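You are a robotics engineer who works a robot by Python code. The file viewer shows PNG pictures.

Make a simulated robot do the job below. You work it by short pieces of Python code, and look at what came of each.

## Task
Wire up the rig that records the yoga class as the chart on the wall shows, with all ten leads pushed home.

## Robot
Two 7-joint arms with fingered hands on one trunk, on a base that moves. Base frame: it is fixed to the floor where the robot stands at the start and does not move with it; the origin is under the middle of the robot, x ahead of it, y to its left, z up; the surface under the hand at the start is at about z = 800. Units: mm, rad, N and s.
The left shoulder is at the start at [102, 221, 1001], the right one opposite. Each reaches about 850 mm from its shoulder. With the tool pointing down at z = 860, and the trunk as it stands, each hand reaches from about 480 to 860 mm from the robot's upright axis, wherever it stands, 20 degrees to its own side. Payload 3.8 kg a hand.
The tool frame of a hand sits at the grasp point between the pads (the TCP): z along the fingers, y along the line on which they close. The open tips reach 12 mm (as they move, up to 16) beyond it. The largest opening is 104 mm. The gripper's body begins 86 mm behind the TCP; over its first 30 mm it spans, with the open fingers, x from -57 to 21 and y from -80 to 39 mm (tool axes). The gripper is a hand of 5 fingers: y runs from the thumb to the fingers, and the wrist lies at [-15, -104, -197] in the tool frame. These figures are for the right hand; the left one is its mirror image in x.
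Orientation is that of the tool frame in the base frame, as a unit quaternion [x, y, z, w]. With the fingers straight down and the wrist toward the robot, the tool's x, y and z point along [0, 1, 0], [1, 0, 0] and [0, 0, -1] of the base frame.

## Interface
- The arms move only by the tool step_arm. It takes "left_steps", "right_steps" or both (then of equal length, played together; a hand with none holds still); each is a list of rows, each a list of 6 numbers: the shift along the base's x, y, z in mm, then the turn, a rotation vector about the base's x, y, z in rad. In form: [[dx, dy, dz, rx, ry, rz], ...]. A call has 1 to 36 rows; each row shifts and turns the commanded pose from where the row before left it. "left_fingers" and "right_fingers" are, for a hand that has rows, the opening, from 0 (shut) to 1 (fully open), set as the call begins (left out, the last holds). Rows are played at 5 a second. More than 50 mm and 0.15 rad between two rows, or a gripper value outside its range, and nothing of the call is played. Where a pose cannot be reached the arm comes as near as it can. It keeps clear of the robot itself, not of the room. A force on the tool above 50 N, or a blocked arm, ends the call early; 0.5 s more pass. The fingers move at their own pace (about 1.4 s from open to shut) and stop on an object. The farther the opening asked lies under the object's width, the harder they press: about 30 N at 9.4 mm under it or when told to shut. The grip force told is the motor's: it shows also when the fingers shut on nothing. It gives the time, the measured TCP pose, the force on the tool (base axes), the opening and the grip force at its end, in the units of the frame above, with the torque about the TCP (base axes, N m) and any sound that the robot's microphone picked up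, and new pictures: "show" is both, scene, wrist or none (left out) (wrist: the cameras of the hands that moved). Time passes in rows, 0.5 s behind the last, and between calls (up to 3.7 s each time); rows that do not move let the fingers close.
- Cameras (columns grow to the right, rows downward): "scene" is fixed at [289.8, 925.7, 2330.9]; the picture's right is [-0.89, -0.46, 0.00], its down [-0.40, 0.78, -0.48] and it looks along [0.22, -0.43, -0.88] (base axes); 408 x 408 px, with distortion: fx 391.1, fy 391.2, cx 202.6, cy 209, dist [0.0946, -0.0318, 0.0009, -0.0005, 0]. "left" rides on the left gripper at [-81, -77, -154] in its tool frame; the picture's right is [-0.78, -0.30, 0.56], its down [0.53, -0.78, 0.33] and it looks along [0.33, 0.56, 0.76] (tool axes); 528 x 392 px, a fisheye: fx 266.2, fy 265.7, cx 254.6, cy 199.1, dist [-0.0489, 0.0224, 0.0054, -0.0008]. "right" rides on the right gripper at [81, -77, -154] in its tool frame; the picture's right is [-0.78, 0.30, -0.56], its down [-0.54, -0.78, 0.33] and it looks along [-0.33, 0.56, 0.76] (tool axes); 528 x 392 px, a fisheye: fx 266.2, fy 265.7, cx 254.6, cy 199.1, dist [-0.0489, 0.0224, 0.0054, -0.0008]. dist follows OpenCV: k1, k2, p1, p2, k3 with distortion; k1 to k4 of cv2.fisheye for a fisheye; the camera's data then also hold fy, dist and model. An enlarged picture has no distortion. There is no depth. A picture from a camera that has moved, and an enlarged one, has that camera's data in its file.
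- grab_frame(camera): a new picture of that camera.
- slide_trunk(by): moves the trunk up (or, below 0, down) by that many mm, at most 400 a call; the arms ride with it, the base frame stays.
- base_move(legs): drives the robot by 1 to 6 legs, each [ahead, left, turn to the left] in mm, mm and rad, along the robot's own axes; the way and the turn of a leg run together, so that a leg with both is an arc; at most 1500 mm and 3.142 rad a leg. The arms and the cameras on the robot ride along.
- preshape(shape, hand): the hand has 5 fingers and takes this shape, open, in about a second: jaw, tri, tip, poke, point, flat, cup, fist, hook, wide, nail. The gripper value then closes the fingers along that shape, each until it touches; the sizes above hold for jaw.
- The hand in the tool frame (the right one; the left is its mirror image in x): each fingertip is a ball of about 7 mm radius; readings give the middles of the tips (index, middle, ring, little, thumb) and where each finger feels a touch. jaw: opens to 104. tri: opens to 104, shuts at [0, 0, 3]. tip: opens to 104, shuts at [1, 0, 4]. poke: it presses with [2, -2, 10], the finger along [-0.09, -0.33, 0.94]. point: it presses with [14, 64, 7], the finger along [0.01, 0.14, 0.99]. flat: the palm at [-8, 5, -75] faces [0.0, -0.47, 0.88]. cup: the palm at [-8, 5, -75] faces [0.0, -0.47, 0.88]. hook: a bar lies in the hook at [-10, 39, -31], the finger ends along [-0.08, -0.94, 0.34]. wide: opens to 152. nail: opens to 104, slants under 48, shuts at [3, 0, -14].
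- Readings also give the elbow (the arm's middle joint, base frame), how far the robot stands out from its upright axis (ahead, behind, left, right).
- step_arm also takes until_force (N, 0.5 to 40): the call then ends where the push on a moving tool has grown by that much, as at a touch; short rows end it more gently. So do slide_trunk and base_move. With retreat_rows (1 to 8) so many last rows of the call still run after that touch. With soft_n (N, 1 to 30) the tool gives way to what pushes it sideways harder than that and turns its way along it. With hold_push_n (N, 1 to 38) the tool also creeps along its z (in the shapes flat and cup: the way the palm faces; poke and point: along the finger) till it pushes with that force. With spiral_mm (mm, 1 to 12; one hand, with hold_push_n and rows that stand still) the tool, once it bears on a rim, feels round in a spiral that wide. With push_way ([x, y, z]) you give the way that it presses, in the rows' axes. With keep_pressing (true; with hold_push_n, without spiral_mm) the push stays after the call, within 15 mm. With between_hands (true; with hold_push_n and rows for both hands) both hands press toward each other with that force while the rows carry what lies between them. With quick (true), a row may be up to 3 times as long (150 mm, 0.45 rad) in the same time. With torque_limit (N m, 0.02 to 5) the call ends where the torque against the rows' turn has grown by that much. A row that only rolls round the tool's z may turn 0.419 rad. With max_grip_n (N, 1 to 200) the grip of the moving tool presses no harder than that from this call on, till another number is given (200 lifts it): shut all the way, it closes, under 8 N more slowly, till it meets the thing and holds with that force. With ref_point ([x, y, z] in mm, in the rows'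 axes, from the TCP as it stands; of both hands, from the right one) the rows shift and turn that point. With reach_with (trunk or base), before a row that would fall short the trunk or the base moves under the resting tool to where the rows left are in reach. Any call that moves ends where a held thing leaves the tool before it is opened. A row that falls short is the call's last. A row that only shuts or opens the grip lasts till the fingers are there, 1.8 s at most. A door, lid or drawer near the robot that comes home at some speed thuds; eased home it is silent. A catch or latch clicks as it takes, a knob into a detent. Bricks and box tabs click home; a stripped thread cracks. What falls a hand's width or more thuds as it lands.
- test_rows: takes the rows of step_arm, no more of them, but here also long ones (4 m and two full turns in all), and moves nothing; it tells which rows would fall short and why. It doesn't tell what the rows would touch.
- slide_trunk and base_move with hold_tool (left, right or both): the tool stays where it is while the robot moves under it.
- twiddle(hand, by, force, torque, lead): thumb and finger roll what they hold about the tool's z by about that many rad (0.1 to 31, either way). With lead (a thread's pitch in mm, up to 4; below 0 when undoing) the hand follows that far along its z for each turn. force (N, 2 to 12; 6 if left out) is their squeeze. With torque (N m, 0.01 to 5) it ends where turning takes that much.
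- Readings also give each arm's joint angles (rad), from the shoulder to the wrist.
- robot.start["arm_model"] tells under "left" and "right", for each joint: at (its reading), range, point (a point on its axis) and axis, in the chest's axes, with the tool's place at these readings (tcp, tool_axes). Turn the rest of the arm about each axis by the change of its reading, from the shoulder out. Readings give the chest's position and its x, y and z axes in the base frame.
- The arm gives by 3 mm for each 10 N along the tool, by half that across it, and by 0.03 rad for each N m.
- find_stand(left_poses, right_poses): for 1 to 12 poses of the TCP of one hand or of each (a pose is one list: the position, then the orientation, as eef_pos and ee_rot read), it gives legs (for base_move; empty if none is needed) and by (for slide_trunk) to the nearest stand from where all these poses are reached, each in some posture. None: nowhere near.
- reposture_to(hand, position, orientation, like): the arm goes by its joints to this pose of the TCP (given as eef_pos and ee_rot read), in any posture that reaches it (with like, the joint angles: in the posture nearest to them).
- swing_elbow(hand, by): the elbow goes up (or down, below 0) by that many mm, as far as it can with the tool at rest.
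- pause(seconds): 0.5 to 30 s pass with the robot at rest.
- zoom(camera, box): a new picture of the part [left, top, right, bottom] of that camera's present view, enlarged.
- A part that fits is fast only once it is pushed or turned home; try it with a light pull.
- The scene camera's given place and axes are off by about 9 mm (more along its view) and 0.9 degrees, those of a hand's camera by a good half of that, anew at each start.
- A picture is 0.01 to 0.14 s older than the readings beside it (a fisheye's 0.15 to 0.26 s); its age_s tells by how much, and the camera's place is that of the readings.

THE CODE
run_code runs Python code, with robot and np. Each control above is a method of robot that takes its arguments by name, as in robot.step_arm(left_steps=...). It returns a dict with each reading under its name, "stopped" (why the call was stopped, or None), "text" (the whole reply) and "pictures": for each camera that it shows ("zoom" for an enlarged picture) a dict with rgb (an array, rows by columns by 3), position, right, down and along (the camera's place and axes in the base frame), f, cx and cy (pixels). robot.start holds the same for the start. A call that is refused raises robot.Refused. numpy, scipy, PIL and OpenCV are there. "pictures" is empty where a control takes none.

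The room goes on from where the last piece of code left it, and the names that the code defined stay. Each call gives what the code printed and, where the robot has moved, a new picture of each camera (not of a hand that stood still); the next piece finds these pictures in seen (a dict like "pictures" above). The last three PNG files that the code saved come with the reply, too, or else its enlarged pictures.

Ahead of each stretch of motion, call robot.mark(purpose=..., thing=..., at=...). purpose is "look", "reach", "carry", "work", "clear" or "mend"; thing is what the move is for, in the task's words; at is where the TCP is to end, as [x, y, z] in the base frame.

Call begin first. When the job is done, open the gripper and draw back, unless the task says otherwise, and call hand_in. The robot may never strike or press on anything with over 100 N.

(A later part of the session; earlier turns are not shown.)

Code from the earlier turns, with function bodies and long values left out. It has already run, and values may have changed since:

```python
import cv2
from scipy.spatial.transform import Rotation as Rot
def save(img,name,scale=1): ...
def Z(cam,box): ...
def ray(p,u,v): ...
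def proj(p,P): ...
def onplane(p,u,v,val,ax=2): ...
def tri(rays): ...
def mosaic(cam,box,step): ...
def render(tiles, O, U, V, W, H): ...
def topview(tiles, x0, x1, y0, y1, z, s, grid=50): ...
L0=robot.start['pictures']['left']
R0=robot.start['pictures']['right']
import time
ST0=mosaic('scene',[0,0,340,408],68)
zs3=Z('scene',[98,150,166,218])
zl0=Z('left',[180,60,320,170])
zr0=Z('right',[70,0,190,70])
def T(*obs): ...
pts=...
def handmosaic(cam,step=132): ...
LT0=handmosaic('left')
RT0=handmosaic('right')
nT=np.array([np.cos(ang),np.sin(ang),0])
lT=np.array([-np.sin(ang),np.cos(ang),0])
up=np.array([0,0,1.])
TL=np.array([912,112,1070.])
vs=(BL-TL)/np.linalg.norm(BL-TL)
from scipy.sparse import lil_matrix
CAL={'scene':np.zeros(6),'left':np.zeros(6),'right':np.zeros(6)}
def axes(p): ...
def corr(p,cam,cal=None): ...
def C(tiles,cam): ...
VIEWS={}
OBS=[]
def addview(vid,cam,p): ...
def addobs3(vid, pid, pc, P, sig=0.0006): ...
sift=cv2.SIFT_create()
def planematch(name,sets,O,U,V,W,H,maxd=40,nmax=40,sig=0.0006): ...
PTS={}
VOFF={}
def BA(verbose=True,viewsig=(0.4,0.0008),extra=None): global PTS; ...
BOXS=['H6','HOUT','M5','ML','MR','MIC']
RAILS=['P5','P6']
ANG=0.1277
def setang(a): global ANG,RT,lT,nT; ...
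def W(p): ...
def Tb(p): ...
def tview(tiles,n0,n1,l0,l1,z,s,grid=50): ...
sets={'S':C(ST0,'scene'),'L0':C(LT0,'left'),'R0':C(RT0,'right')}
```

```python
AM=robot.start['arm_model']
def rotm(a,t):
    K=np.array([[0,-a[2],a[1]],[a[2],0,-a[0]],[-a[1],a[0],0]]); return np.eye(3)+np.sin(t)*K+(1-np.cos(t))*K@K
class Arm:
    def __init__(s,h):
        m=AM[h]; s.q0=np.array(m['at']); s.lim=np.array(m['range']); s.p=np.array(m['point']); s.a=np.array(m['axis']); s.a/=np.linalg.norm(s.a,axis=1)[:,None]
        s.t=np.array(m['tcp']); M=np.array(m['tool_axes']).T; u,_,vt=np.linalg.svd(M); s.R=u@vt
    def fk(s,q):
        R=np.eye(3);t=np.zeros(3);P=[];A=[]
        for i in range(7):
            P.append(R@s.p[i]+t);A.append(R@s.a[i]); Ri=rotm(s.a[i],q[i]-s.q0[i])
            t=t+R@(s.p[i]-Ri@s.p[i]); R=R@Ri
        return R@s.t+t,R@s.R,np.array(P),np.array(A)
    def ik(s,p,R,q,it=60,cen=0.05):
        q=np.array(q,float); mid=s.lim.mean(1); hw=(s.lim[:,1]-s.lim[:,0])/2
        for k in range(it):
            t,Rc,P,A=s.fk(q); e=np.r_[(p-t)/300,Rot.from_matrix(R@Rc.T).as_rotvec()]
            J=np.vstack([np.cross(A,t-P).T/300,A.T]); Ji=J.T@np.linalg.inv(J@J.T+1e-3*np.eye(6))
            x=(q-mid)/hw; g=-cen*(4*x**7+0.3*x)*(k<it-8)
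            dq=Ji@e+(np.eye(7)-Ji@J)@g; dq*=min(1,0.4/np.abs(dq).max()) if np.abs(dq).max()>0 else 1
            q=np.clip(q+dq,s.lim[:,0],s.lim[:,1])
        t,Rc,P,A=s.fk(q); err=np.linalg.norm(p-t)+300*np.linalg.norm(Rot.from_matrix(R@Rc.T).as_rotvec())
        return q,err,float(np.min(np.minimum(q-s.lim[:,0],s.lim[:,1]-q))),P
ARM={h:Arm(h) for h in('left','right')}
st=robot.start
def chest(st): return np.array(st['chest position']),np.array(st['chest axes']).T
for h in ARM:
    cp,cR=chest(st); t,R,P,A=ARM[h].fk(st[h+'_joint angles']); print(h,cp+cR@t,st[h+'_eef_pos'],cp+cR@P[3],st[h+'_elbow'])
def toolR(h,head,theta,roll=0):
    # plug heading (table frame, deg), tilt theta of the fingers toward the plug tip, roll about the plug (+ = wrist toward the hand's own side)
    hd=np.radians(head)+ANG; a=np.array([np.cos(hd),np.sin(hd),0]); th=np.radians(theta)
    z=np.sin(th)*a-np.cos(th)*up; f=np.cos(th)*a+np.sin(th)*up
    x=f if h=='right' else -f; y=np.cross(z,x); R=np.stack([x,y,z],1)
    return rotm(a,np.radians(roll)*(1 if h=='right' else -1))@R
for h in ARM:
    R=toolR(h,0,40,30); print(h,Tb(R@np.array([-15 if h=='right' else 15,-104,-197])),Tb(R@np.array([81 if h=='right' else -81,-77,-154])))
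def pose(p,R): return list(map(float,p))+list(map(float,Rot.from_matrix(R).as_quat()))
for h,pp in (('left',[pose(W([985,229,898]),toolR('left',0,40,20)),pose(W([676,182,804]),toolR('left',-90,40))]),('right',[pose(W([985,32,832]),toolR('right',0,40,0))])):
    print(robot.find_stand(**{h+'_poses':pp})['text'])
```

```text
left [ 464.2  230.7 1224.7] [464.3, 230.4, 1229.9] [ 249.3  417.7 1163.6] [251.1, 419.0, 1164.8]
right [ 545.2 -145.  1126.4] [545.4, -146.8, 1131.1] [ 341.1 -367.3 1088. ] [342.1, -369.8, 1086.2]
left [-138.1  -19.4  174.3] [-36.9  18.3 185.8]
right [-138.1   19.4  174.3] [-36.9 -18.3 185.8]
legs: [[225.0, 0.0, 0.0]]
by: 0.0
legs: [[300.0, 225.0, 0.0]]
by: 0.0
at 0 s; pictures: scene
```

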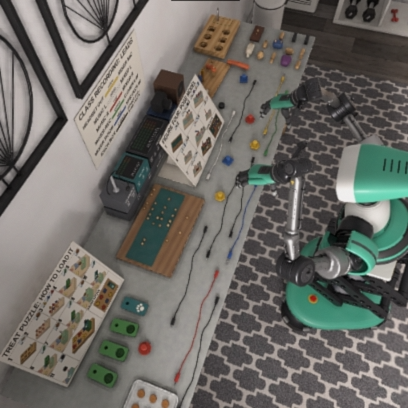

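```python
cp0,cR0=chest(st); cp0=cp0-np.array([1.7,-0.7,0])
def feas(h,rel,head,theta,roll=0,dz=0,seed=None,pitch=None):
    # rel: TCP relative to base (aligned with table)
    R=RT.T@toolR(h,head,theta,roll); cR=cR0 if pitch is None else rotm([0,1,0],np.radians(pitch)); cp=cp0+[0,0,dz]
    if pitch is not None: cp=cp-[50,0,0]
    best=None
    sg=-1 if h=='left' else 1
    for s in ([seed] if seed is not None else [[1.2,0.8,-0.6,1.3,-1.0*sg,1.2*sg,-2.0*sg],[1.2,0.8,-0.6,1.3,-1.0*sg,1.2*sg,0*sg]]):
        q,e,m,P=ARM[h].ik(cR.T@(np.array(rel)-cp),cR.T@R,s,40)
        sc=m if e<1 else -1
        if best is None or sc>best[0]: best=(sc,q,cp+cR@P[3])
    return best
t=time.time()
for dz,pit in ((0,None),(200,0)):
  print('dz',dz)
  for z,roll in ((898,30),(832,30),(832,0)):
    print('insert z',z,'roll',roll)
    for n in (650,720,790):
        print(n,' '.join('%5.2f'%feas('left',[n,l,z],0,40,roll,dz,pitch=pit)[0] for l in (450,350,250,150,50,-50,-150)))
  for head in (-90,-135,-180,-225):
    print('pick',head)
    for n in (300,400,500,600):
        print(n,' '.join('%5.2f'%feas('left',[n,l,804],head,40,0,dz,pitch=pit)[0] for l in (450,350,250,150,50,-50,-150)))
print(time.time()-t)
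```

```text
dz 0
insert z 898 roll 30
650  0.48  0.34  0.20  0.06 -1.00 -1.00  0.03
720  0.49  0.38  0.26  0.16  0.11  0.18 -1.00
790  0.61  0.49  0.40  0.34  0.36 -1.00 -1.00
insert z 832 roll 30
650  0.61  0.42  0.23  0.08  0.05  0.07  0.02
720  0.60  0.47  0.33  0.22  0.20  0.20 -1.00
790  0.71  0.58  0.48  0.42  0.36 -1.00 -1.00
insert z 832 roll 0
650  0.44  0.21  0.19  0.17  0.08 -1.00 -1.00
720  0.52  0.35  0.27  0.22  0.16  0.00 -1.00
790  0.67  0.52  0.43  0.34  0.14 -1.00 -1.00
pick -90
300  0.16  0.05 -1.00 -1.00 -1.00 -1.00  0.03
400  0.55  0.31  0.04 -1.00 -1.00 -1.00  0.22
500  0.68  0.58  0.34  0.21  0.19  0.29  0.49
600  0.77  0.94  0.71  0.59  0.57  0.66  0.64
pick -135
300  0.30  0.33  0.20  0.00 -1.00  0.01  0.20
400  0.26  0.42  0.51  0.34  0.29  0.34  0.51
500  0.16  0.37  0.52  0.66  0.69  0.74  0.69
600 -1.00  0.23  0.41  0.54  0.66  0.72  0.48
pick -180
300  0.14  0.28  0.32  0.35  0.37  0.50  0.59
400 -1.00  0.05  0.19  0.31  0.40  0.48  0.49
500 -1.00 -1.00  0.09  0.20  0.28  0.34  0.25
600 -1.00 -1.00 -1.00 -1.00 -1.00 -1.00 -1.00
pick -225
300 -1.00 -1.00  0.06  0.19  0.26  0.28  0.21
400 -1.00 -1.00  0.02  0.09  0.12  0.12 -1.00
500 -1.00 -1.00 -1.00 -1.00 -1.00 -1.00 -1.00
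600 -1.00 -1.00 -1.00 -1.00 -1.00 -1.00 -1.00
dz 200
insert z 898 roll 30
650  0.85  0.71  0.56  0.48  0.36  0.17 -1.00
720  0.86  0.81  0.70  0.56  0.34  0.07 -1.00
790 -1.00  0.16  0.49  0.31 -1.00 -1.00 -1.00
insert z 832 roll 30
650  0.93  0.80  0.67  0.55  0.33  0.15 -1.00
720  0.65  0.83  0.70  0.50  0.29 -1.00 -1.00
790 -1.00 -1.00 -1.00 -1.00 -1.00 -1.00 -1.00
insert z 832 roll 0
650  0.83  0.69  0.56  0.47  0.24 -1.00 -1.00
720  0.78  0.70  0.58  0.35 -1.00 -1.00 -1.00
790 -1.00 -1.00 -1.00 -1.00 -1.00 -1.00 -1.00
pick -90
300 -1.00 -1.00  0.36  0.22  0.20  0.30  0.51
400  0.41  0.50  0.56  0.44  0.42  0.51  0.71
500  0.95  1.08  0.87  0.75  0.73  0.82  0.63
600 -1.00  0.89  1.15  1.12  0.97  0.75  0.48
pick -135
300  0.51  0.47  0.70  0.55  0.49  0.55  0.71
400  0.32  0.56  0.76  0.88  0.83  0.88  0.71
500 -1.00  0.39  0.60  0.76  0.88  0.71  0.47
600 -1.00 -1.00 -1.00 -1.00 -1.00 -1.00 -1.00
pick -180
300  0.16  0.30  0.42  0.51  0.58  0.65  0.48
400 -1.00  0.15  0.28  0.38  0.45  0.52  0.18
500 -1.00 -1.00 -1.00 -1.00 -1.00 -1.00 -1.00
600 -1.00 -1.00 -1.00 -1.00 -1.00 -1.00 -1.00
pick -225
300  0.13  0.18  0.24  0.28  0.30  0.28 -1.00
400  0.00  0.08  0.12  0.13  0.09 -1.00 -1.00
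500 -1.00 -1.00 -1.00 -1.00 -1.00 -1.00 -1.00
600 -1.00 -1.00 -1.00 -1.00 -1.00 -1.00 -1.00
6.678885459899902
at 0 s; pictures: none, as the robot has not moved
```

```python
LOG=[]
def keep(r):
    global st
    st=r; LOG.append({k:v for k,v in r.items() if k not in('pictures','text')}); return r
robot.mark(purpose='reach',thing='black lead',at=list(map(float,W([676,182,804]))))
r=keep(robot.preshape(shape='tip',hand='left')); print(r['text'])
r=keep(robot.slide_trunk(by=170,hold_tool='both')); print(r['text'])
```

```text
time: 0.9
left_eef_pos: [462.6, 229.7, 1232.9]
left_ee_rot: [0.707, 0.707, -0.001, -0.001]
left_force: [0.2, 0.1, 0.1]
left_torque: [0.0, -0.02, -0.03]
left_finger_gap: 103.2
left_finger_force: 0.1
left_shape: tip
left_fingertips: [[-0.6, 58.4, 2.2], [9.0, -4.1, -42.2], [25.4, -8.0, -49.5], [36.6, -8.2, -56.0], [-0.4, -59.1, 2.0]]
left_joint angles: [2.698, 0.815, -1.248, 1.489, 1.648, -2.011, 0.709]
left_elbow: [250.3, 415.5, 1166.1]
right_eef_pos: [545.7, -145.3, 1135.2]
right_ee_rot: [0.707, 0.707, -0.001, -0.001]
right_force: [-0.3, -0.2, -0.4]
right_torque: [0.0, 0.02, -0.02]
right_finger_gap: 103.7
right_finger_force: 0.1
right_shape: jaw
right_fingertips: [[5.3, 57.3, 3.0], [-10.6, 59.1, 4.0], [-27.9, 59.0, 0.7], [-43.3, 57.2, -18.8], [-0.3, -59.2, 1.8]]
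right_joint angles: [2.185, 0.599, -0.918, 1.604, -1.881, 2.005, -2.302]
right_elbow: [341.4, -366.2, 1090.6]
trunk travel left (down, up): [-100.0, 356.0]
robot x, y, heading: [1.7, -0.7, 0.003]
stands out: [621.0, 319.0, 489.0, 446.0]
chest position: [64.5, 0.9, 1020.3]
chest axes: [[0.9459, 0.0, -0.3245], [0.0, 1.0, 0.0], [0.3245, 0.0, 0.9459]]
time: 4.0
left_eef_pos: [463.1, 229.8, 1231.6]
left_ee_rot: [0.707, 0.707, -0.001, -0.001]
left_force: [-0.3, 0.3, -0.9]
left_torque: [-0.04, 0.02, -0.01]
left_finger_gap: 103.9
left_finger_force: 0.1
left_shape: tip
left_fingertips: [[-0.9, 58.1, 1.9], [8.9, -4.3, -47.2], [24.8, -6.7, -55.0], [37.2, -8.1, -61.0], [-0.3, -60.7, 1.5]]
left_joint angles: [2.215, 1.108, -1.487, 1.951, 1.531, -1.587, 0.843]
left_elbow: [168.6, 468.8, 1278.0]
right_eef_pos: [545.0, -145.7, 1134.0]
right_ee_rot: [0.707, 0.707, -0.001, -0.001]
right_force: [0.2, 0.2, -0.3]
right_torque: [-0.02, 0.03, -0.02]
right_finger_gap: 103.7
right_finger_force: 0.1
right_shape: jaw
right_fingertips: [[5.3, 57.3, 3.0], [-10.6, 59.1, 4.0], [-27.9, 59.0, 0.7], [-43.3, 57.2, -18.8], [-0.3, -59.2, 1.8]]
right_joint angles: [1.63, 0.778, -1.141, 1.813, -2.04, 1.604, -2.218]
right_elbow: [264.2, -408.5, 1196.6]
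trunk travel left (down, up): [-270.0, 186.0]
robot x, y, heading: [1.7, -0.7, 0.003]
stands out: [621.0, 319.0, 538.0, 483.0]
chest position: [-2.8, 0.2, 1202.2]
chest axes: [[0.9955, 0.0, -0.0944], [0.0, 1.0, 0.0], [0.0944, 0.0, 0.9955]]
at 4 s; pictures: scene, right, left
```

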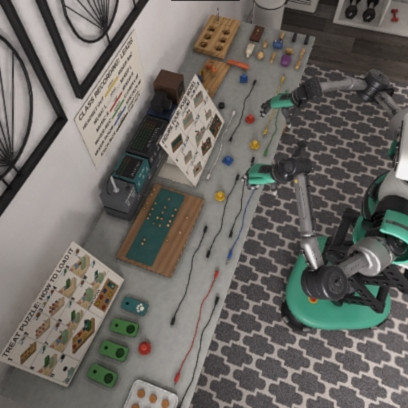

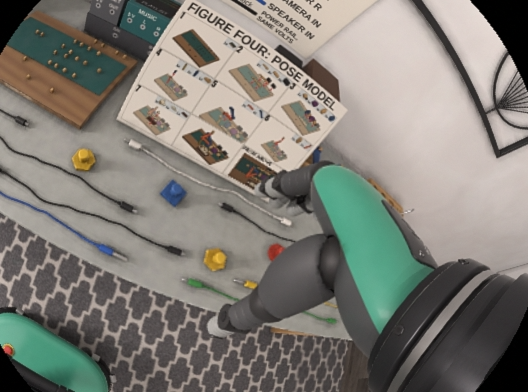

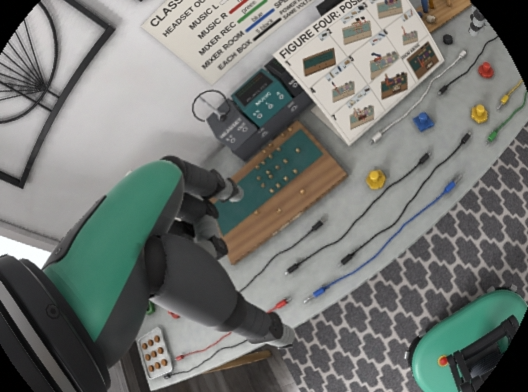

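```python
z1=Z('scene',[236,140,304,208]); save(z1['rgb'],'a.png',2)
z2=Z('left',[160,150,290,280]); save(z2['rgb'],'b.png',1.5)
z3=Z('scene',[270,170,408,340]); save(z3['rgb'],'c.png',2)
```

```text
at 4 s; pictures: a.png, b.png, c.png
```

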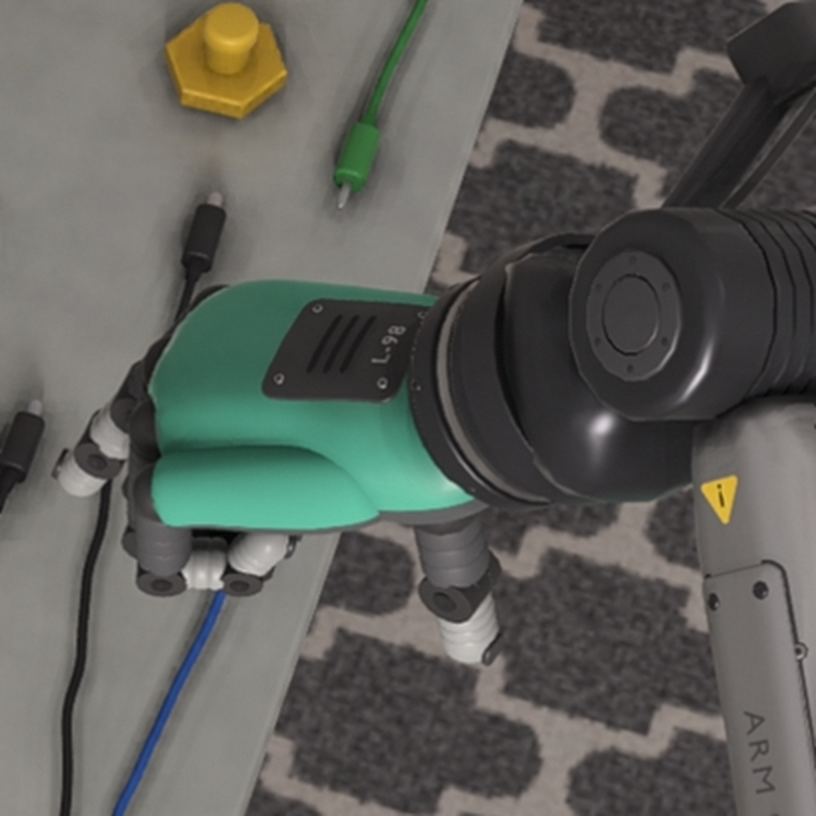

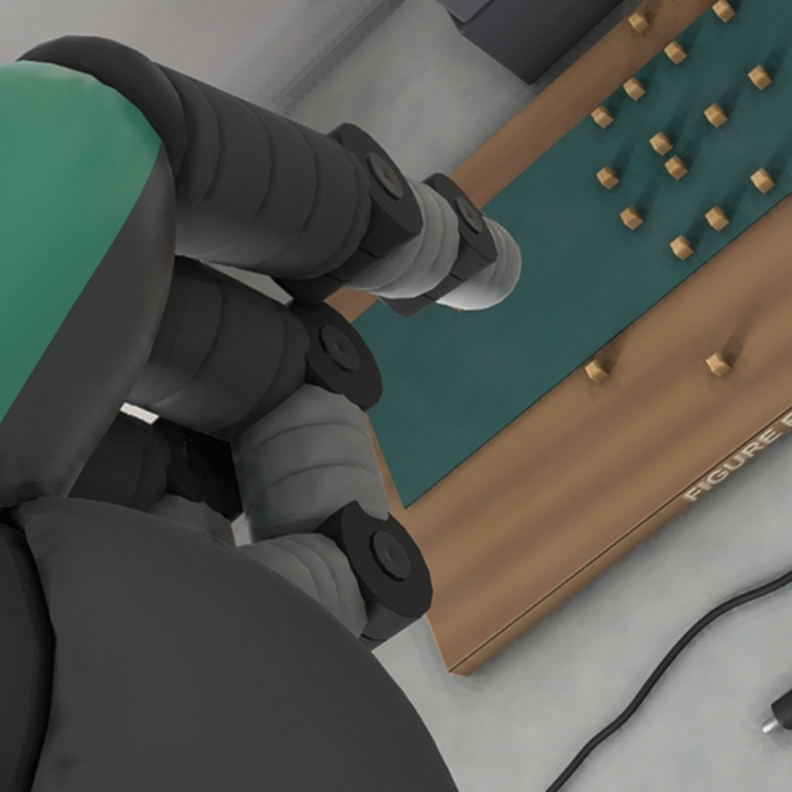

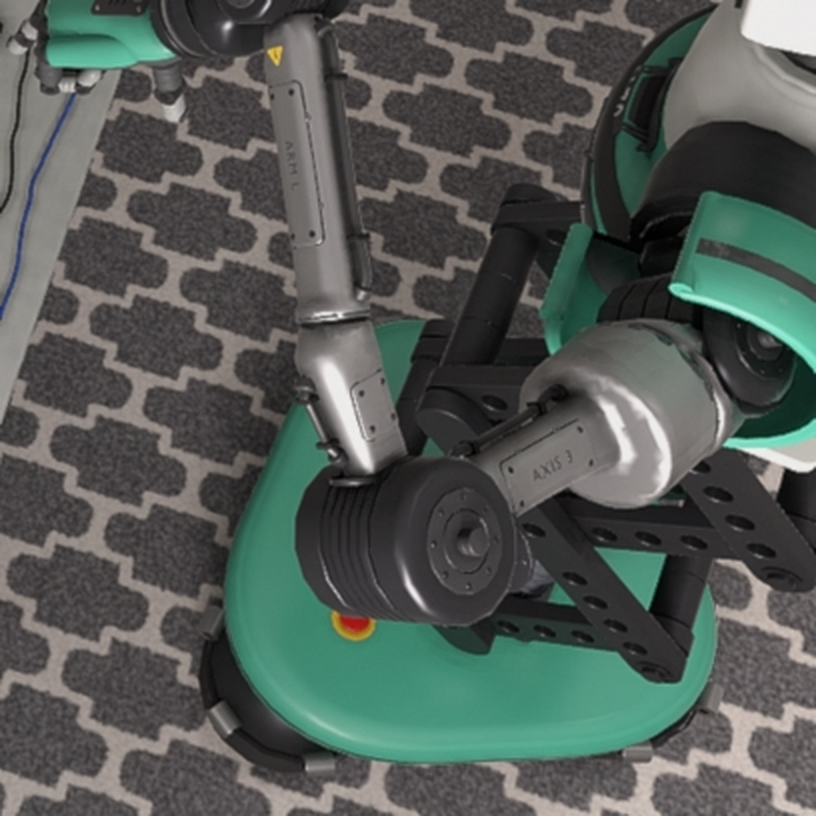

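```python
def tool(st,h): return np.array(st[h+'_eef_pos']),Rot.from_quat(st[h+'_ee_rot']).as_matrix()
p,R=tool(st,'left')
z1c=corr(z1,'scene'); z2c=corr(z2,'left'); z3c=corr(z3,'scene')
def ontool(pc,u,v,x,ax=0):
    o,d=ray(pc,u,v); o=R.T@(o-p); d=R.T@d; return o+d*(x-o[ax])/d[ax]
for n_,u,v,x in [('idx tip',78,482,-0.9),('thumb tip',468,648,-0.3),('lit tip',275,543,37),('lit PIP',160,583,54),('lit DIP',243,585,50),('ring PIP',135,545,36)]:
    print(n_,ontool(z1c,u/2,v/2,x))
for n_,u,v,x in [('idx tip',492,272,-0.9),('mid PIP',340,347,3),('mid DIP',391,553,3),('ring PIP',200,460,20)]:
    print(n_,ontool(z2c,u/1.5,v/1.5,x))
for z in (500,600,700,800): print(z,onplane(z3c,505/2,195/2,z),onplane(z3c,420/2,405/2,z))
print('base',onplane(z3c,205/2,680/2,100),onplane(z3c,228/2,580/2,230))
for z in (950,1000,1100): print('waist',z,onplane(z3c,582/2,170/2,z))
```

```text
idx tip [-0.9 58.  11.6]
thumb tip [ -0.3 -60.6  12.9]
lit tip [ 37.  -10.8 -58.1]
lit PIP [ 54.   13.4 -45.3]
lit DIP [ 50.   -7.8 -53.8]
ring PIP [ 36.   27.3 -28.9]
idx tip [-0.9 55.7 11.7]
mid PIP [  3.   30.2 -24.6]
mid DIP [  3.    1.8 -25. ]
ring PIP [ 20.   21.7 -32.9]
500 [ 113.7 -289.9  500. ] [115.6 -10.9 500. ]
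600 [ 123.2 -223.5  600. ] [125.   40.3 600. ]
700 [ 132.7 -157.2  700. ] [134.4  91.4 700. ]
800 [142.2 -90.8 800. ] [143.8 142.6 800. ]
base [188.6 230.6 100. ] [213.7 153.6 230. ]
waist 950 [106.9 -43.1 950. ]
waist 1000 [ 113.4   -8.  1000. ]
waist 1100 [ 126.5   62.1 1100. ]
at 4 s; pictures: none, as the robot has not moved
```

```python
from scipy.interpolate import PchipInterpolator
def state(h,s=None,near=None):
    p,R=tool(s or st,h); f=R[:,0]*(1 if h=='right' else -1); z=R[:,2]
    th=np.arctan2(f[2],-z[2]); a=np.sin(th)*z+np.cos(th)*f
    hd=np.degrees(np.arctan2(a[1],a[0])-ANG)
    c=near if near is not None else (60 if h=='right' else -60)
    hd=(hd-c+180)%360-180+c
    R0=toolR(h,hd,np.degrees(th),0); rv=Rot.from_matrix(R@R0.T).as_rotvec()
    return np.r_[Tb(p),hd,np.degrees(th),np.degrees(rv@a)*(1 if h=='right' else -1)]
def s2pose(h,s): return W(s[:3]),toolR(h,*s[3:6])
def path(h,wps,v=40,w=0.14,n=None,start=None,endslow=2,startslow=1.5):
    S=np.array([state(h,near=wps[0][3]) if start is None else start]+[np.array(x,float) for x in wps])
    def dist(a,b): return max(np.linalg.norm(a[:3]-b[:3])/v,np.linalg.norm(np.radians(a[3:]-b[3:]))/w,1e-3)
    t=np.r_[0,np.cumsum([dist(a,b) for a,b in zip(S[:-1],S[1:])])]
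    F=PchipInterpolator(t,S) if len(S)>2 else (lambda u:S[0]+np.outer(np.atleast_1d(u)/t[-1],S[1]-S[0]))
    u=np.linspace(0,t[-1],200); X=F(u); Rs=Rot.from_matrix([toolR(h,*x[3:]) for x in X])
    d=np.maximum(np.linalg.norm(np.diff(X[:,:3],axis=0),axis=1)/v,(Rs[1:]*Rs[:-1].inv()).magnitude()/w)+1e-9; c=np.r_[0,np.cumsum(d)]
    N=int(np.ceil(c[-1]+(startslow+endslow)/2)) if n is None else n; N=max(N,1)
    k=np.arange(N)+0.5; sp=np.minimum(1,np.minimum(k/startslow if startslow else 9,(N-k)/endslow if endslow else 9))*np.ones(N); cc=np.r_[0,np.cumsum(sp)]/sp.sum()*c[-1]
    X=F(np.interp(cc,c,u)); P=[s2pose(h,x) for x in X]
    return [list(map(float,np.r_[b[0]-a[0],Rot.from_matrix(b[1]@a[1].T).as_rotvec()])) for a,b in zip(P[:-1],P[1:])]
def brief(r,hs=('left','right')):
    o=f"t={r['time']} stopped={r['stopped']} base={basepose(r)}"
    for h in hs: o+=f"\n {h} {state(h,r)} F={Tb(r[h+'_force'])} gap={r[h+'_finger_gap']} grip={r[h+'_finger_force']} q={np.round(r[h+'_joint angles'],2).tolist()}"
    known=set(robot.start)
    for k in r:
        if k not in known: o+=f"\n {k}: {r[k]}"
    ex=[l for l in r['text'].split('\n') if l.split(':')[0] not in r and l.strip()]
    if ex: o+='\n '+' | '.join(ex)
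    print(o)
def basepose(r=None):
    x,y,a=(r or st)['robot x, y, heading']; p=Tb([x,y,0]); return np.array([p[0],p[1],np.degrees(a-ANG)])
def plan(left=None,right=None,**kw):
    wp={h:x for h,x in(('left',left),('right',right)) if x is not None}
    n=max(len(path(h,x,**kw)) for h,x in wp.items()); kw['n']=n
    return {h+'_steps':path(h,x,**kw) for h,x in wp.items()}
def test(rows):
    r=robot.test_rows(**rows); print('test',[len(v) for v in rows.values()],r['text'][:600]); return r
def play(rows,**kw):
    r=keep(robot.step_arm(**rows,**kw)); brief(r,[k.split('_')[0] for k in rows]); return r
def drive(*targets,**kw):
    x,y,a=st['robot x, y, heading']; legs=[]
    for tg in targets:
        P=W([tg[0],tg[1],0]); a2=ANG+np.radians(tg[2] if len(tg)>2 else 0); da=a2-a; d=P[:2]-[x,y]
        if abs(da)<0.01: da=0.0
        am=a+da/2; k=1 if abs(da)<1e-6 else (da/2)/np.sin(da/2)
        legs.append([float(k*(d[0]*np.cos(am)+d[1]*np.sin(am))),float(k*(-d[0]*np.sin(am)+d[1]*np.cos(am))),float(da)]); x,y,a=P[0],P[1],a+da
    r=keep(robot.base_move(legs=legs,**kw)); brief(r); return r
def mark(purpose,thing,s): robot.mark(purpose=purpose,thing=thing,at=[round(float(x),1) for x in W(s[:3])])
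print(state('left'),state('right'))
mark('reach','black lead',[660,600,804])
r=keep(robot.preshape(shape='tip',hand='right'))
r=drive((240,540))
print(r['stands out'])
```

```text
[ 488.6  169.  1231.6  -97.3   -0.     0.2] [ 522.  -213.9 1134.    82.7    0.     0.2]
t=8.4 stopped=None base=[247.5 534.8  -0.6]
 left [ 715.5  760.1 1233.8  -90.8    0.1   -0.1] F=[ 0.9 -0.3 -0.9] gap=103.9 grip=0.1 q=[2.22, 1.11, -1.48, 1.95, 1.53, -1.59, 0.84]
 right [ 791.6  382.9 1136.6   89.2    0.1    0.1] F=[ 0.8  0.4 -0.6] gap=104.0 grip=0.1 q=[1.63, 0.78, -1.14, 1.81, -2.04, 1.61, -2.22]
[612.0, 356.0, 537.0, 484.0]
at 8 s; pictures: scene, right, left
```

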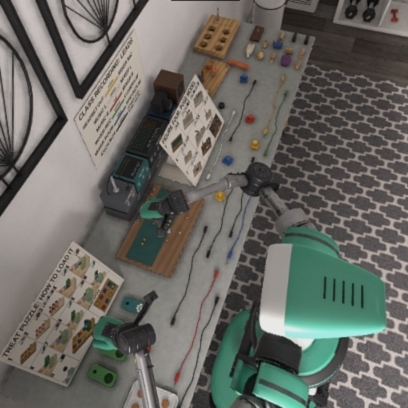

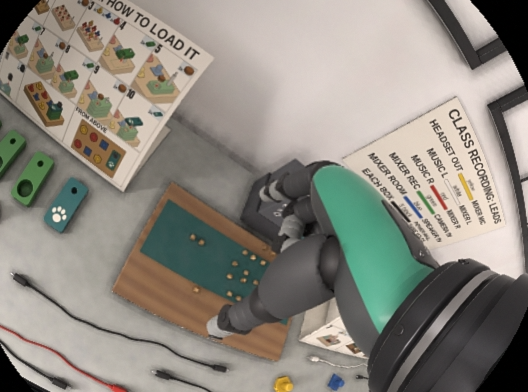

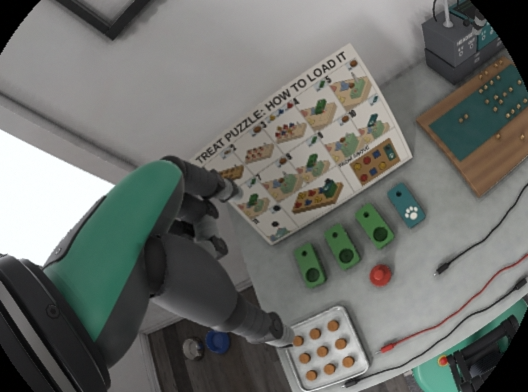

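```python
def zoomat(cam,P,rad_px,base=None):
    p=base or robot.grab_frame(camera=cam)['pictures'][cam]
    u,v=proj(corr(p,cam),P)[0]; Wd,H=(408,408) if cam=='scene' else (528,392)
    u=np.clip(u,rad_px,Wd-rad_px); v=np.clip(v,rad_px,H-rad_px)
    return Z(cam,[u-rad_px,v-rad_px,u+rad_px,v+rad_px])
LT1=[Z('left',b) for b in ([190,40,330,180],[290,40,430,180],[230,130,370,270],[320,130,460,270],[410,0,528,118],[410,100,528,218])]
RT1=[Z('right',b) for b in ([0,0,140,140],[90,0,230,140],[30,80,170,220],[350,90,500,240],[110,180,290,360])]
addview('L1','left',LT1[0]); addview('R1','right',RT1[0])
bl=W([926,928,797]); br=W([912,510,797]); e=(br-bl)/np.linalg.norm(br-bl); nn=np.cross(up,e); upv=np.cos(np.radians(30))*up+0.5*nn
sets={'S':C(ST0,'scene'),'L1':C(LT1,'left'),'R1':C(RT1,'right')}
save(np.hstack([render(t,bl+330*upv,e/1.2,-upv/1.2,510,400) for t in sets.values()]),'a.png')
planematch('treat',sets,bl+300*upv+8*e,e/1.5,-upv/1.5,600,440,50)
planematch('chartb',{'S':C(ST0,'scene'),'R1':C(RT1,'right'),'L0':C(LT0,'left')},W([1160,120,1310]),-lT/1.2,-up/1.2,600,360,60)
save(np.hstack([render(t,W([1003.5,280,970]),-lT/2,-up/2,620,360) for t in (sets['S'],sets['L1'])]),'b.png')
BA(); print({k:np.r_[v[:3],v[3:]*1e3] for k,v in VOFF.items()})
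for k in BOXS+RAILS: print(k,Tb(PTS[k]))
```

```text
treat {'L1': (1002, 31), 'R1': (928, 31)}
chartb {'R1': (689, 36), 'L0': (523, 19)}
scene [  4.3   1.8  -4.9   1.1 -17.9  -1.4] +- [2.6 2.8 2.5 1.9 1.7 1.5]
left [ 4.7 -0.8  6.9  3.9  0.5 -3.3] +- [2.  2.  2.2 2.1 1.4 1.5]
right [  0.6  -1.9  -3.7  -3.6  -2.9 -15.9] +- [2.1 2.1 2.2 1.7 1.8 1.2]
angle mrad,wall,face,zsock [ 135.2 1158.2 1002.1  897.3] +- [2.5 2.5 2.7 2.4]
rms mrad {'S': 0.07, 'L0': 0.08, 'R0': 0.08, 'L1': 0.06, 'R1': 0.04}
{'S': array([ 0. ,  0. , -0. ,  0. , -0.1, -0. ]), 'L0': array([ 0.1,  0.3,  0.3, -0.5,  0.1, -0.2]), 'R0': array([ 0.3,  0.1, -0.2, -0.1, -0.2,  0.2]), 'L1': array([-0.1, -0.3, -0.2,  0.6, -0. ,  0.2]), 'R1': array([-0.2, -0.1,  0.2, -0. ,  0.1, -0.6])}
H6 [1000.5  230.9  897.4]
HOUT [1000.7  183.2  897.3]
M5 [1001.2  125.3  897.3]
ML [1001.5   83.6  897.3]
MR [1001.8   41.8  897.2]
MIC [1002.2  -12.1  897.3]
P5 [1001.   153.6  831.6]
P6 [1001.8   34.   831.7]
at 8 s; pictures: a.png, b.png
```

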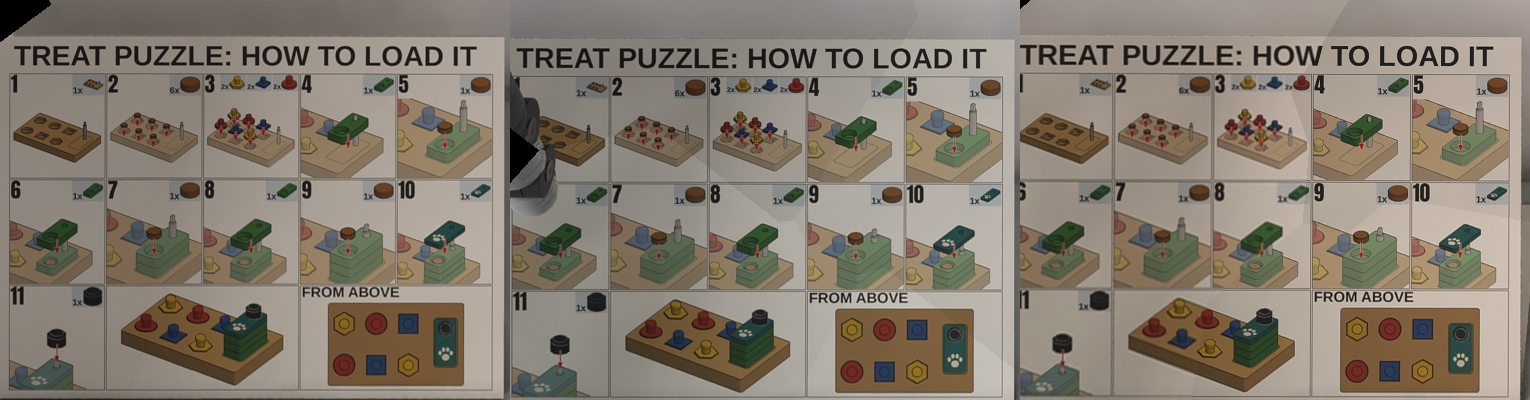

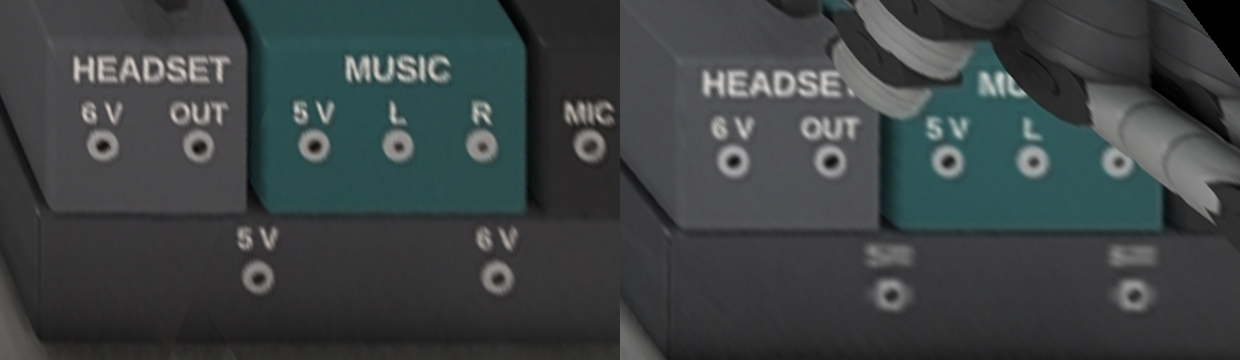

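```python
ZT=796.0; ZP=ZT+6.5
def ringobs(vid,cam,tiles,names,show=None,add=True):
    tc=C(tiles,cam); out={}; ims=[]
    for k in names:
        P=PTS[k] if k in PTS else SOCK0[k]; s=6; r=16
        for it in range(2):
            im=render(tc,P+r*lT+r*up,-lT/s,-up/s,2*r*s+1,2*r*s+1); g=im.astype(np.float32).min(2)
            yy,xx=np.mgrid[-10*s:10*s+1,-10*s:10*s+1]; rr=np.hypot(xx,yy)/s
            tp=(np.clip((7.2-rr)*1.5+.5,0,1)*np.clip((rr-2.8)*1.5+.5,0,1)).astype(np.float32)
            res=cv2.matchTemplate(g,tp,cv2.TM_CCOEFF_NORMED); _,mx,_,(a,b)=cv2.minMaxLoc(res)
            a=min(max(a,1),res.shape[1]-2); b=min(max(b,1),res.shape[0]-2)
            du=0.5*(res[b,a-1]-res[b,a+1])/(res[b,a-1]-2*res[b,a]+res[b,a+1]-1e-9); dv=0.5*(res[b-1,a]-res[b+1,a])/(res[b-1,a]-2*res[b,a]+res[b+1,a]-1e-9)
            d=-lT*((a+np.clip(du,-1,1))/s+10-r)-up*((b+np.clip(dv,-1,1))/s+10-r); P=P+d
        out[k]=(P,mx); im=im.copy(); cv2.circle(im,(r*s,r*s),int(7.2*s),(255,0,0),1); cv2.putText(im,f'{k} {mx:.2f}',(2,12),0,0.45,(255,255,0),1); ims.append(im)
        if add and mx>0.78:
            OBS[:]=[o for o in OBS if not(o[0]==vid and o[1]==k)]
            addobs3(vid,k,tc[0],P,max(0.0004,0.2/np.linalg.norm(P-tc[0]['position'])))
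    if show: save(np.hstack(ims),show)
    return out
SOCK0={}
for vid,cam,t_,nm in (('S','scene',ST0,BOXS+RAILS),('L0','left',[zl0],BOXS+RAILS),('R0','right',[zr0],BOXS[:5]+['P5']),('L1','left',LT1,BOXS[:4]+RAILS)):
    o=ringobs(vid,cam,t_,nm); print(vid,{k:round(v[1],2) for k,v in o.items()})
g=BA(); setang(g[0]/1e3)
for k in BOXS+RAILS: print(k,Tb(PTS[k]))
sets={'S':C(ST0,'scene'),'L1':C(LT1,'left'),'R1':C(RT1,'right')}
save(np.hstack([tview(t,625,705,545,635,ZP,5,10) for t in sets.values()]),'a.png')
rows=plan(right=[[690,560,1000,90,28,0],[662,594,870,91,35,0]]); test(rows)
```

```text
S {'H6': 0.84, 'HOUT': 0.75, 'M5': 0.89, 'ML': 0.92, 'MR': 0.91, 'MIC': 0.88, 'P5': 0.87, 'P6': 0.87}
L0 {'H6': 0.82, 'HOUT': 0.72, 'M5': 0.91, 'ML': 0.95, 'MR': 0.95, 'MIC': 0.87, 'P5': 0.87, 'P6': 0.88}
R0 {'H6': 0.78, 'HOUT': 0.67, 'M5': 0.88, 'ML': 0.94, 'MR': 0.94, 'P5': 0.85}
L1 {'H6': 0.84, 'HOUT': 0.76, 'M5': 0.9, 'ML': 0.92, 'P5': 0.82, 'P6': 0.83}
scene [  4.9   2.2  -5.3   1.3 -18.5  -1.1] +- [2.5 2.7 2.4 1.8 1.7 1.5]
left [ 4.9 -1.1  7.   3.8 -0.3 -3.3] +- [2.  2.  2.2 2.  1.2 1.4]
right [  0.5  -2.1  -3.7  -3.1  -2.7 -15.7] +- [2.  2.1 2.2 1.6 1.7 1.2]
angle mrad,wall,face,zsock [ 134.7 1158.5 1002.2  897.6] +- [2.2 2.5 2.7 2.3]
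rms mrad {'S': 0.07, 'L0': 0.08, 'R0': 0.08, 'L1': 0.07, 'R1': 0.05}
H6 [1002.3  224.1  897.7]
HOUT [1002.2  176.3  897.6]
M5 [1002.2  118.5  897.6]
ML [1002.2   76.7  897.6]
MR [1002.2   34.9  897.6]
MIC [1002.1  -18.9  897.6]
P5 [1002.1  146.6  832.1]
P6 [1002.1   27.1  832. ]
test [12] every row is in reach
right fingertips at the last pose, as now bent (base frame): [[633.0, 689.0, 867.0], [578.0, 644.0, 901.0], [577.0, 626.0, 899.0], [578.0, 613.0, 897.0], [516.0, 671.0, 866.0]]
at 8 s; pictures: scene, a.png
```

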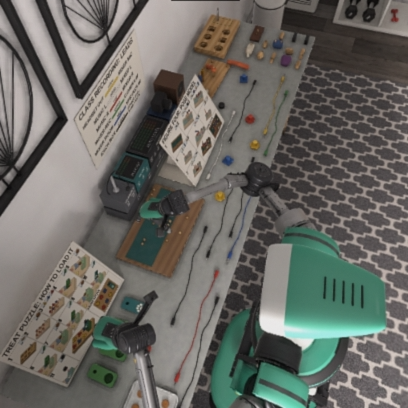

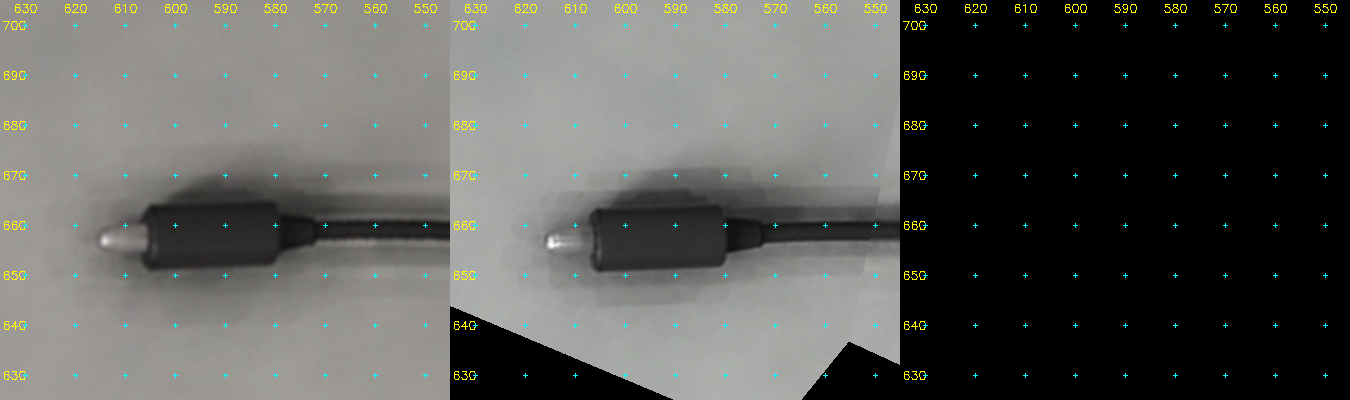

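```python
mark('reach','black lead',[658,589,806])
rows=plan(right=[[690,550,990,91,28,0],[658,587,850,93,35,0]])
r=play(rows,right_fingers=0.30); print(r['right_fingertips'], r['chest position'])
def look(h,P,rad=44):
    # enlarged picture of hand camera h around base point P
    p,R=tool(st,h); sg=1 if h=='right' else -1
    base=dict(L0 if h=='left' else R0); 
    Mc=CAMT[h]; base['position']=p+R@Mc[0]; base['right'],base['down'],base['along']=(R@Mc[1]).T
    return zoomat(h,P,rad,base)
CAMT={}
for h,pic in (('left',L0),('right',R0)):
    p,R=tool(robot.start,h); CAMT[h]=(R.T@(pic['position']-p),R.T@axes(pic)); print(CAMT[h][0])
zA=look('right',W([658,593,ZP]),50); save(zA['rgb'],'a.png',1.5)
zB=look('left',W([658,593,ZP+20]),44); save(zB['rgb'],'b.png',1.5)
save(tview([corr(zA,'right')],625,695,550,635,ZP,6,10),'c.png')
```

```text
t=11.4 stopped=None base=[251.2 532.9  -1. ]
 right [655.3 588.5 854.1  93.   34.8   0.1] F=[-0.9  0.9 -0.8] gap=28.9 grip=0.1 q=[0.9, 0.7, -1.41, 2.09, -2.85, 0.9, -1.43]
 right joints allow a turn about the tool's z of: [5.585, -2.618]
[[0.1, 22.1, 4.6], [-9.3, -4.5, -47.1], [-25.0, -7.2, -54.9], [-36.1, -8.5, -62.5], [0.6, -22.7, 2.9]] [174.8, 565.1, 1202.2]
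[ -81.8  -75.9 -154.1]
[  83.1  -76.5 -154.2]
at 11 s; pictures: scene, right, left, a.png, b.png, c.png
```

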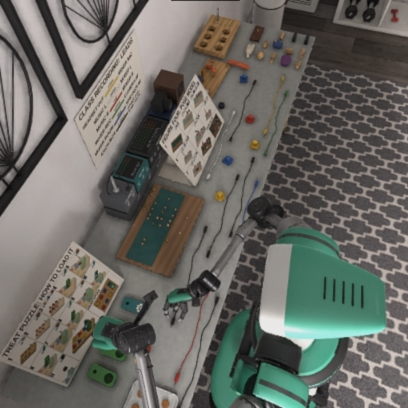

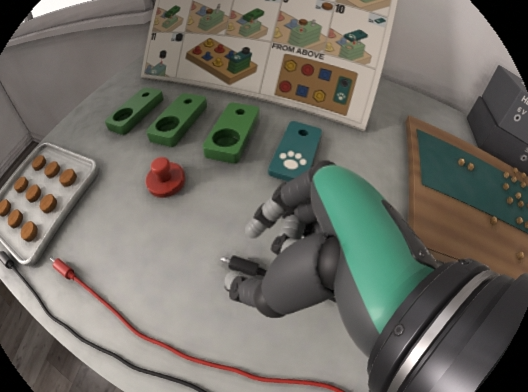

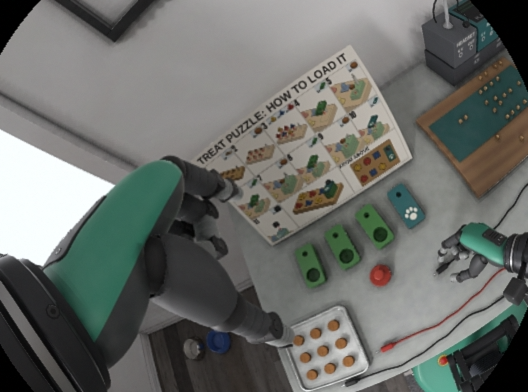

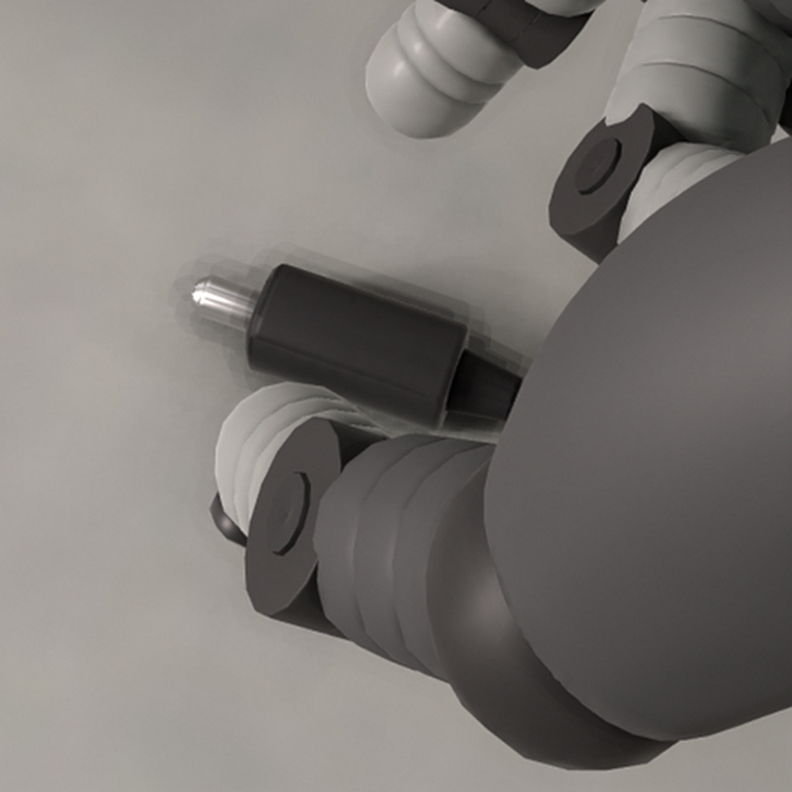

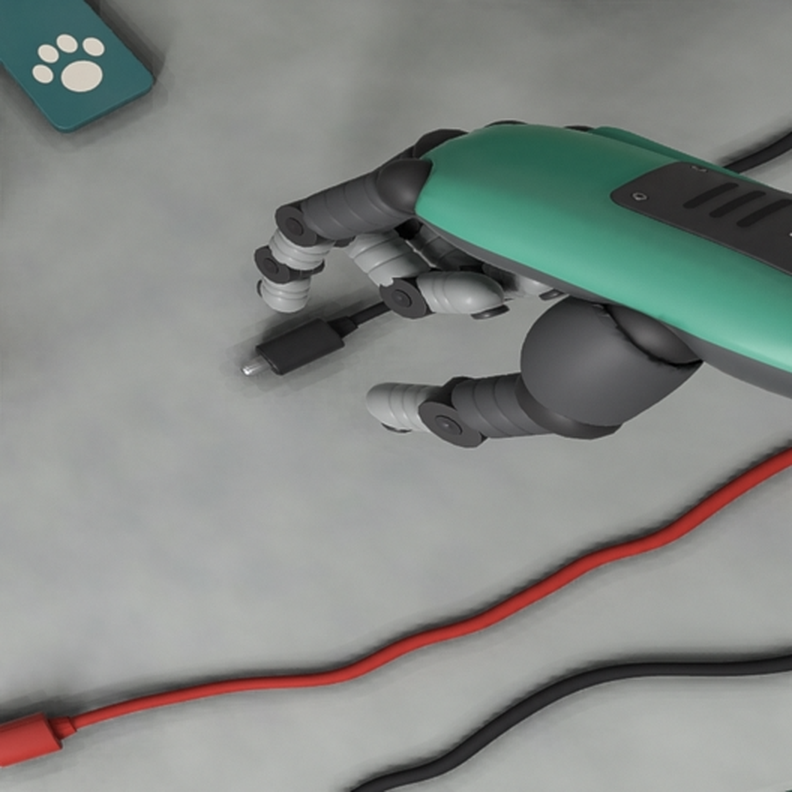

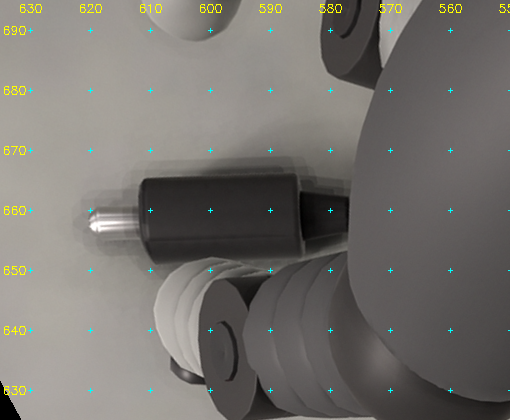

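```python
def camrel(h,pic,s=None):
    p,R=tool(s or st,h); return R.T@(pic['position']-p), Rot.from_matrix(R.T@axes(pic)@CAMT[h][1].T).as_rotvec()*1e3
print(camrel('right',zA),camrel('left',zB),camrel('right',RT1[0],LOG[-2]),camrel('left',LT1[0],LOG[-2]))
RT2=[Z('right',b) for b in ([135,0,265,130],[250,0,390,140],[90,70,230,210],[400,40,528,168],[400,130,528,258],[20,210,120,310])]+[zA]
LT2=[Z('left',b) for b in ([190,40,330,180],[290,40,430,180],[230,130,370,270],[320,130,460,270],[410,0,528,118],[410,100,528,218])]
addview('R2','right',RT2[0]); addview('L2','left',LT2[0])
sets={'S':C(ST0,'scene'),'R2':C(RT2,'right'),'L2':C(LT2,'left'),'L1':C(LT1,'left')}
planematch('treatb',sets,bl+160*upv+8*e,e/2.5,-upv/2.5,1000,390,50)
planematch('paw',sets,W([885,885,815]),-lT/2.5,-nT/2.5,830,300,50,20)
save(np.vstack([tview(t,640,900,520,900,ZT+16,2,0) for t in sets.values()][:3]),'a.png')
g=BA(); print({k:np.r_[v[:3],v[3:]*1e3] for k,v in VOFF.items()})
sets={'S':C(ST0,'scene'),'R2':C(RT2,'right'),'L2':C([zB],'left'),'L1':C(LT1,'left')}
save(np.hstack([tview(t,630,690,560,630,ZP,6,10) for t in sets.values()]),'b.png')
```

```text
(array([  81. ,  -75.4, -154.4]), array([2.6, 2.3, 3. ])) (array([ -82.6,  -75.8, -152.1]), array([ 2.7, -1.5,  0.6])) (array([  81.6,  -77.2, -153.7]), array([ 1.3, -0.7, -0.1])) (array([ -80.3,  -76.7, -153.9]), array([ 2.2, -1.6, -0.1]))
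treatb {'R2': (529, 30), 'L2': (888, 31), 'L1': (836, 31)}
paw {'R2': (7, 0), 'L2': (23, 9), 'L1': (22, 6)}
scene [  5.8   2.4 -10.6   1.7 -18.9  -0.9] +- [2.4 2.2 1.3 1.7 1.5 1.3]
left [ 1.4 -0.6  3.3  4.3 -0.8 -3.7] +- [1.2 1.8 1.5 1.7 1.1 1.2]
right [  1.7  -3.4  -8.2  -2.6  -2.  -15.9] +- [1.4 1.8 1.5 1.5 1.6 1. ]
angle mrad,wall,face,zsock [ 135.1 1157.7 1001.7  902.2] +- [2.1 2.5 2.6 1.5]
rms mrad {'S': 0.08, 'L0': 0.08, 'R0': 0.08, 'L1': 0.18, 'R1': 0.06, 'R2': 0.04, 'L2': 0.2}
{'S': array([ 0. ,  0. , -0. ,  0. , -0.1, -0. ]), 'L0': array([ 0.3,  0.3,  0.3, -0.3,  0.6, -0.3]), 'R0': array([ 0.2,  0.1, -0.2, -0.1, -0.5,  0.3]), 'L1': array([ 0.1, -0.3,  0.2,  0.4, -0. ,  0.1]), 'R1': array([-0.4, -0.2,  0.2,  0.1,  0.1, -0.7]), 'R2': array([ 0.3,  0.1, -0.1, -0.1,  0.4,  0. ]), 'L2': array([-0.4,  0. , -0.5,  0.1, -0.6,  0.2])}
at 11 s; pictures: a.png, b.png
```

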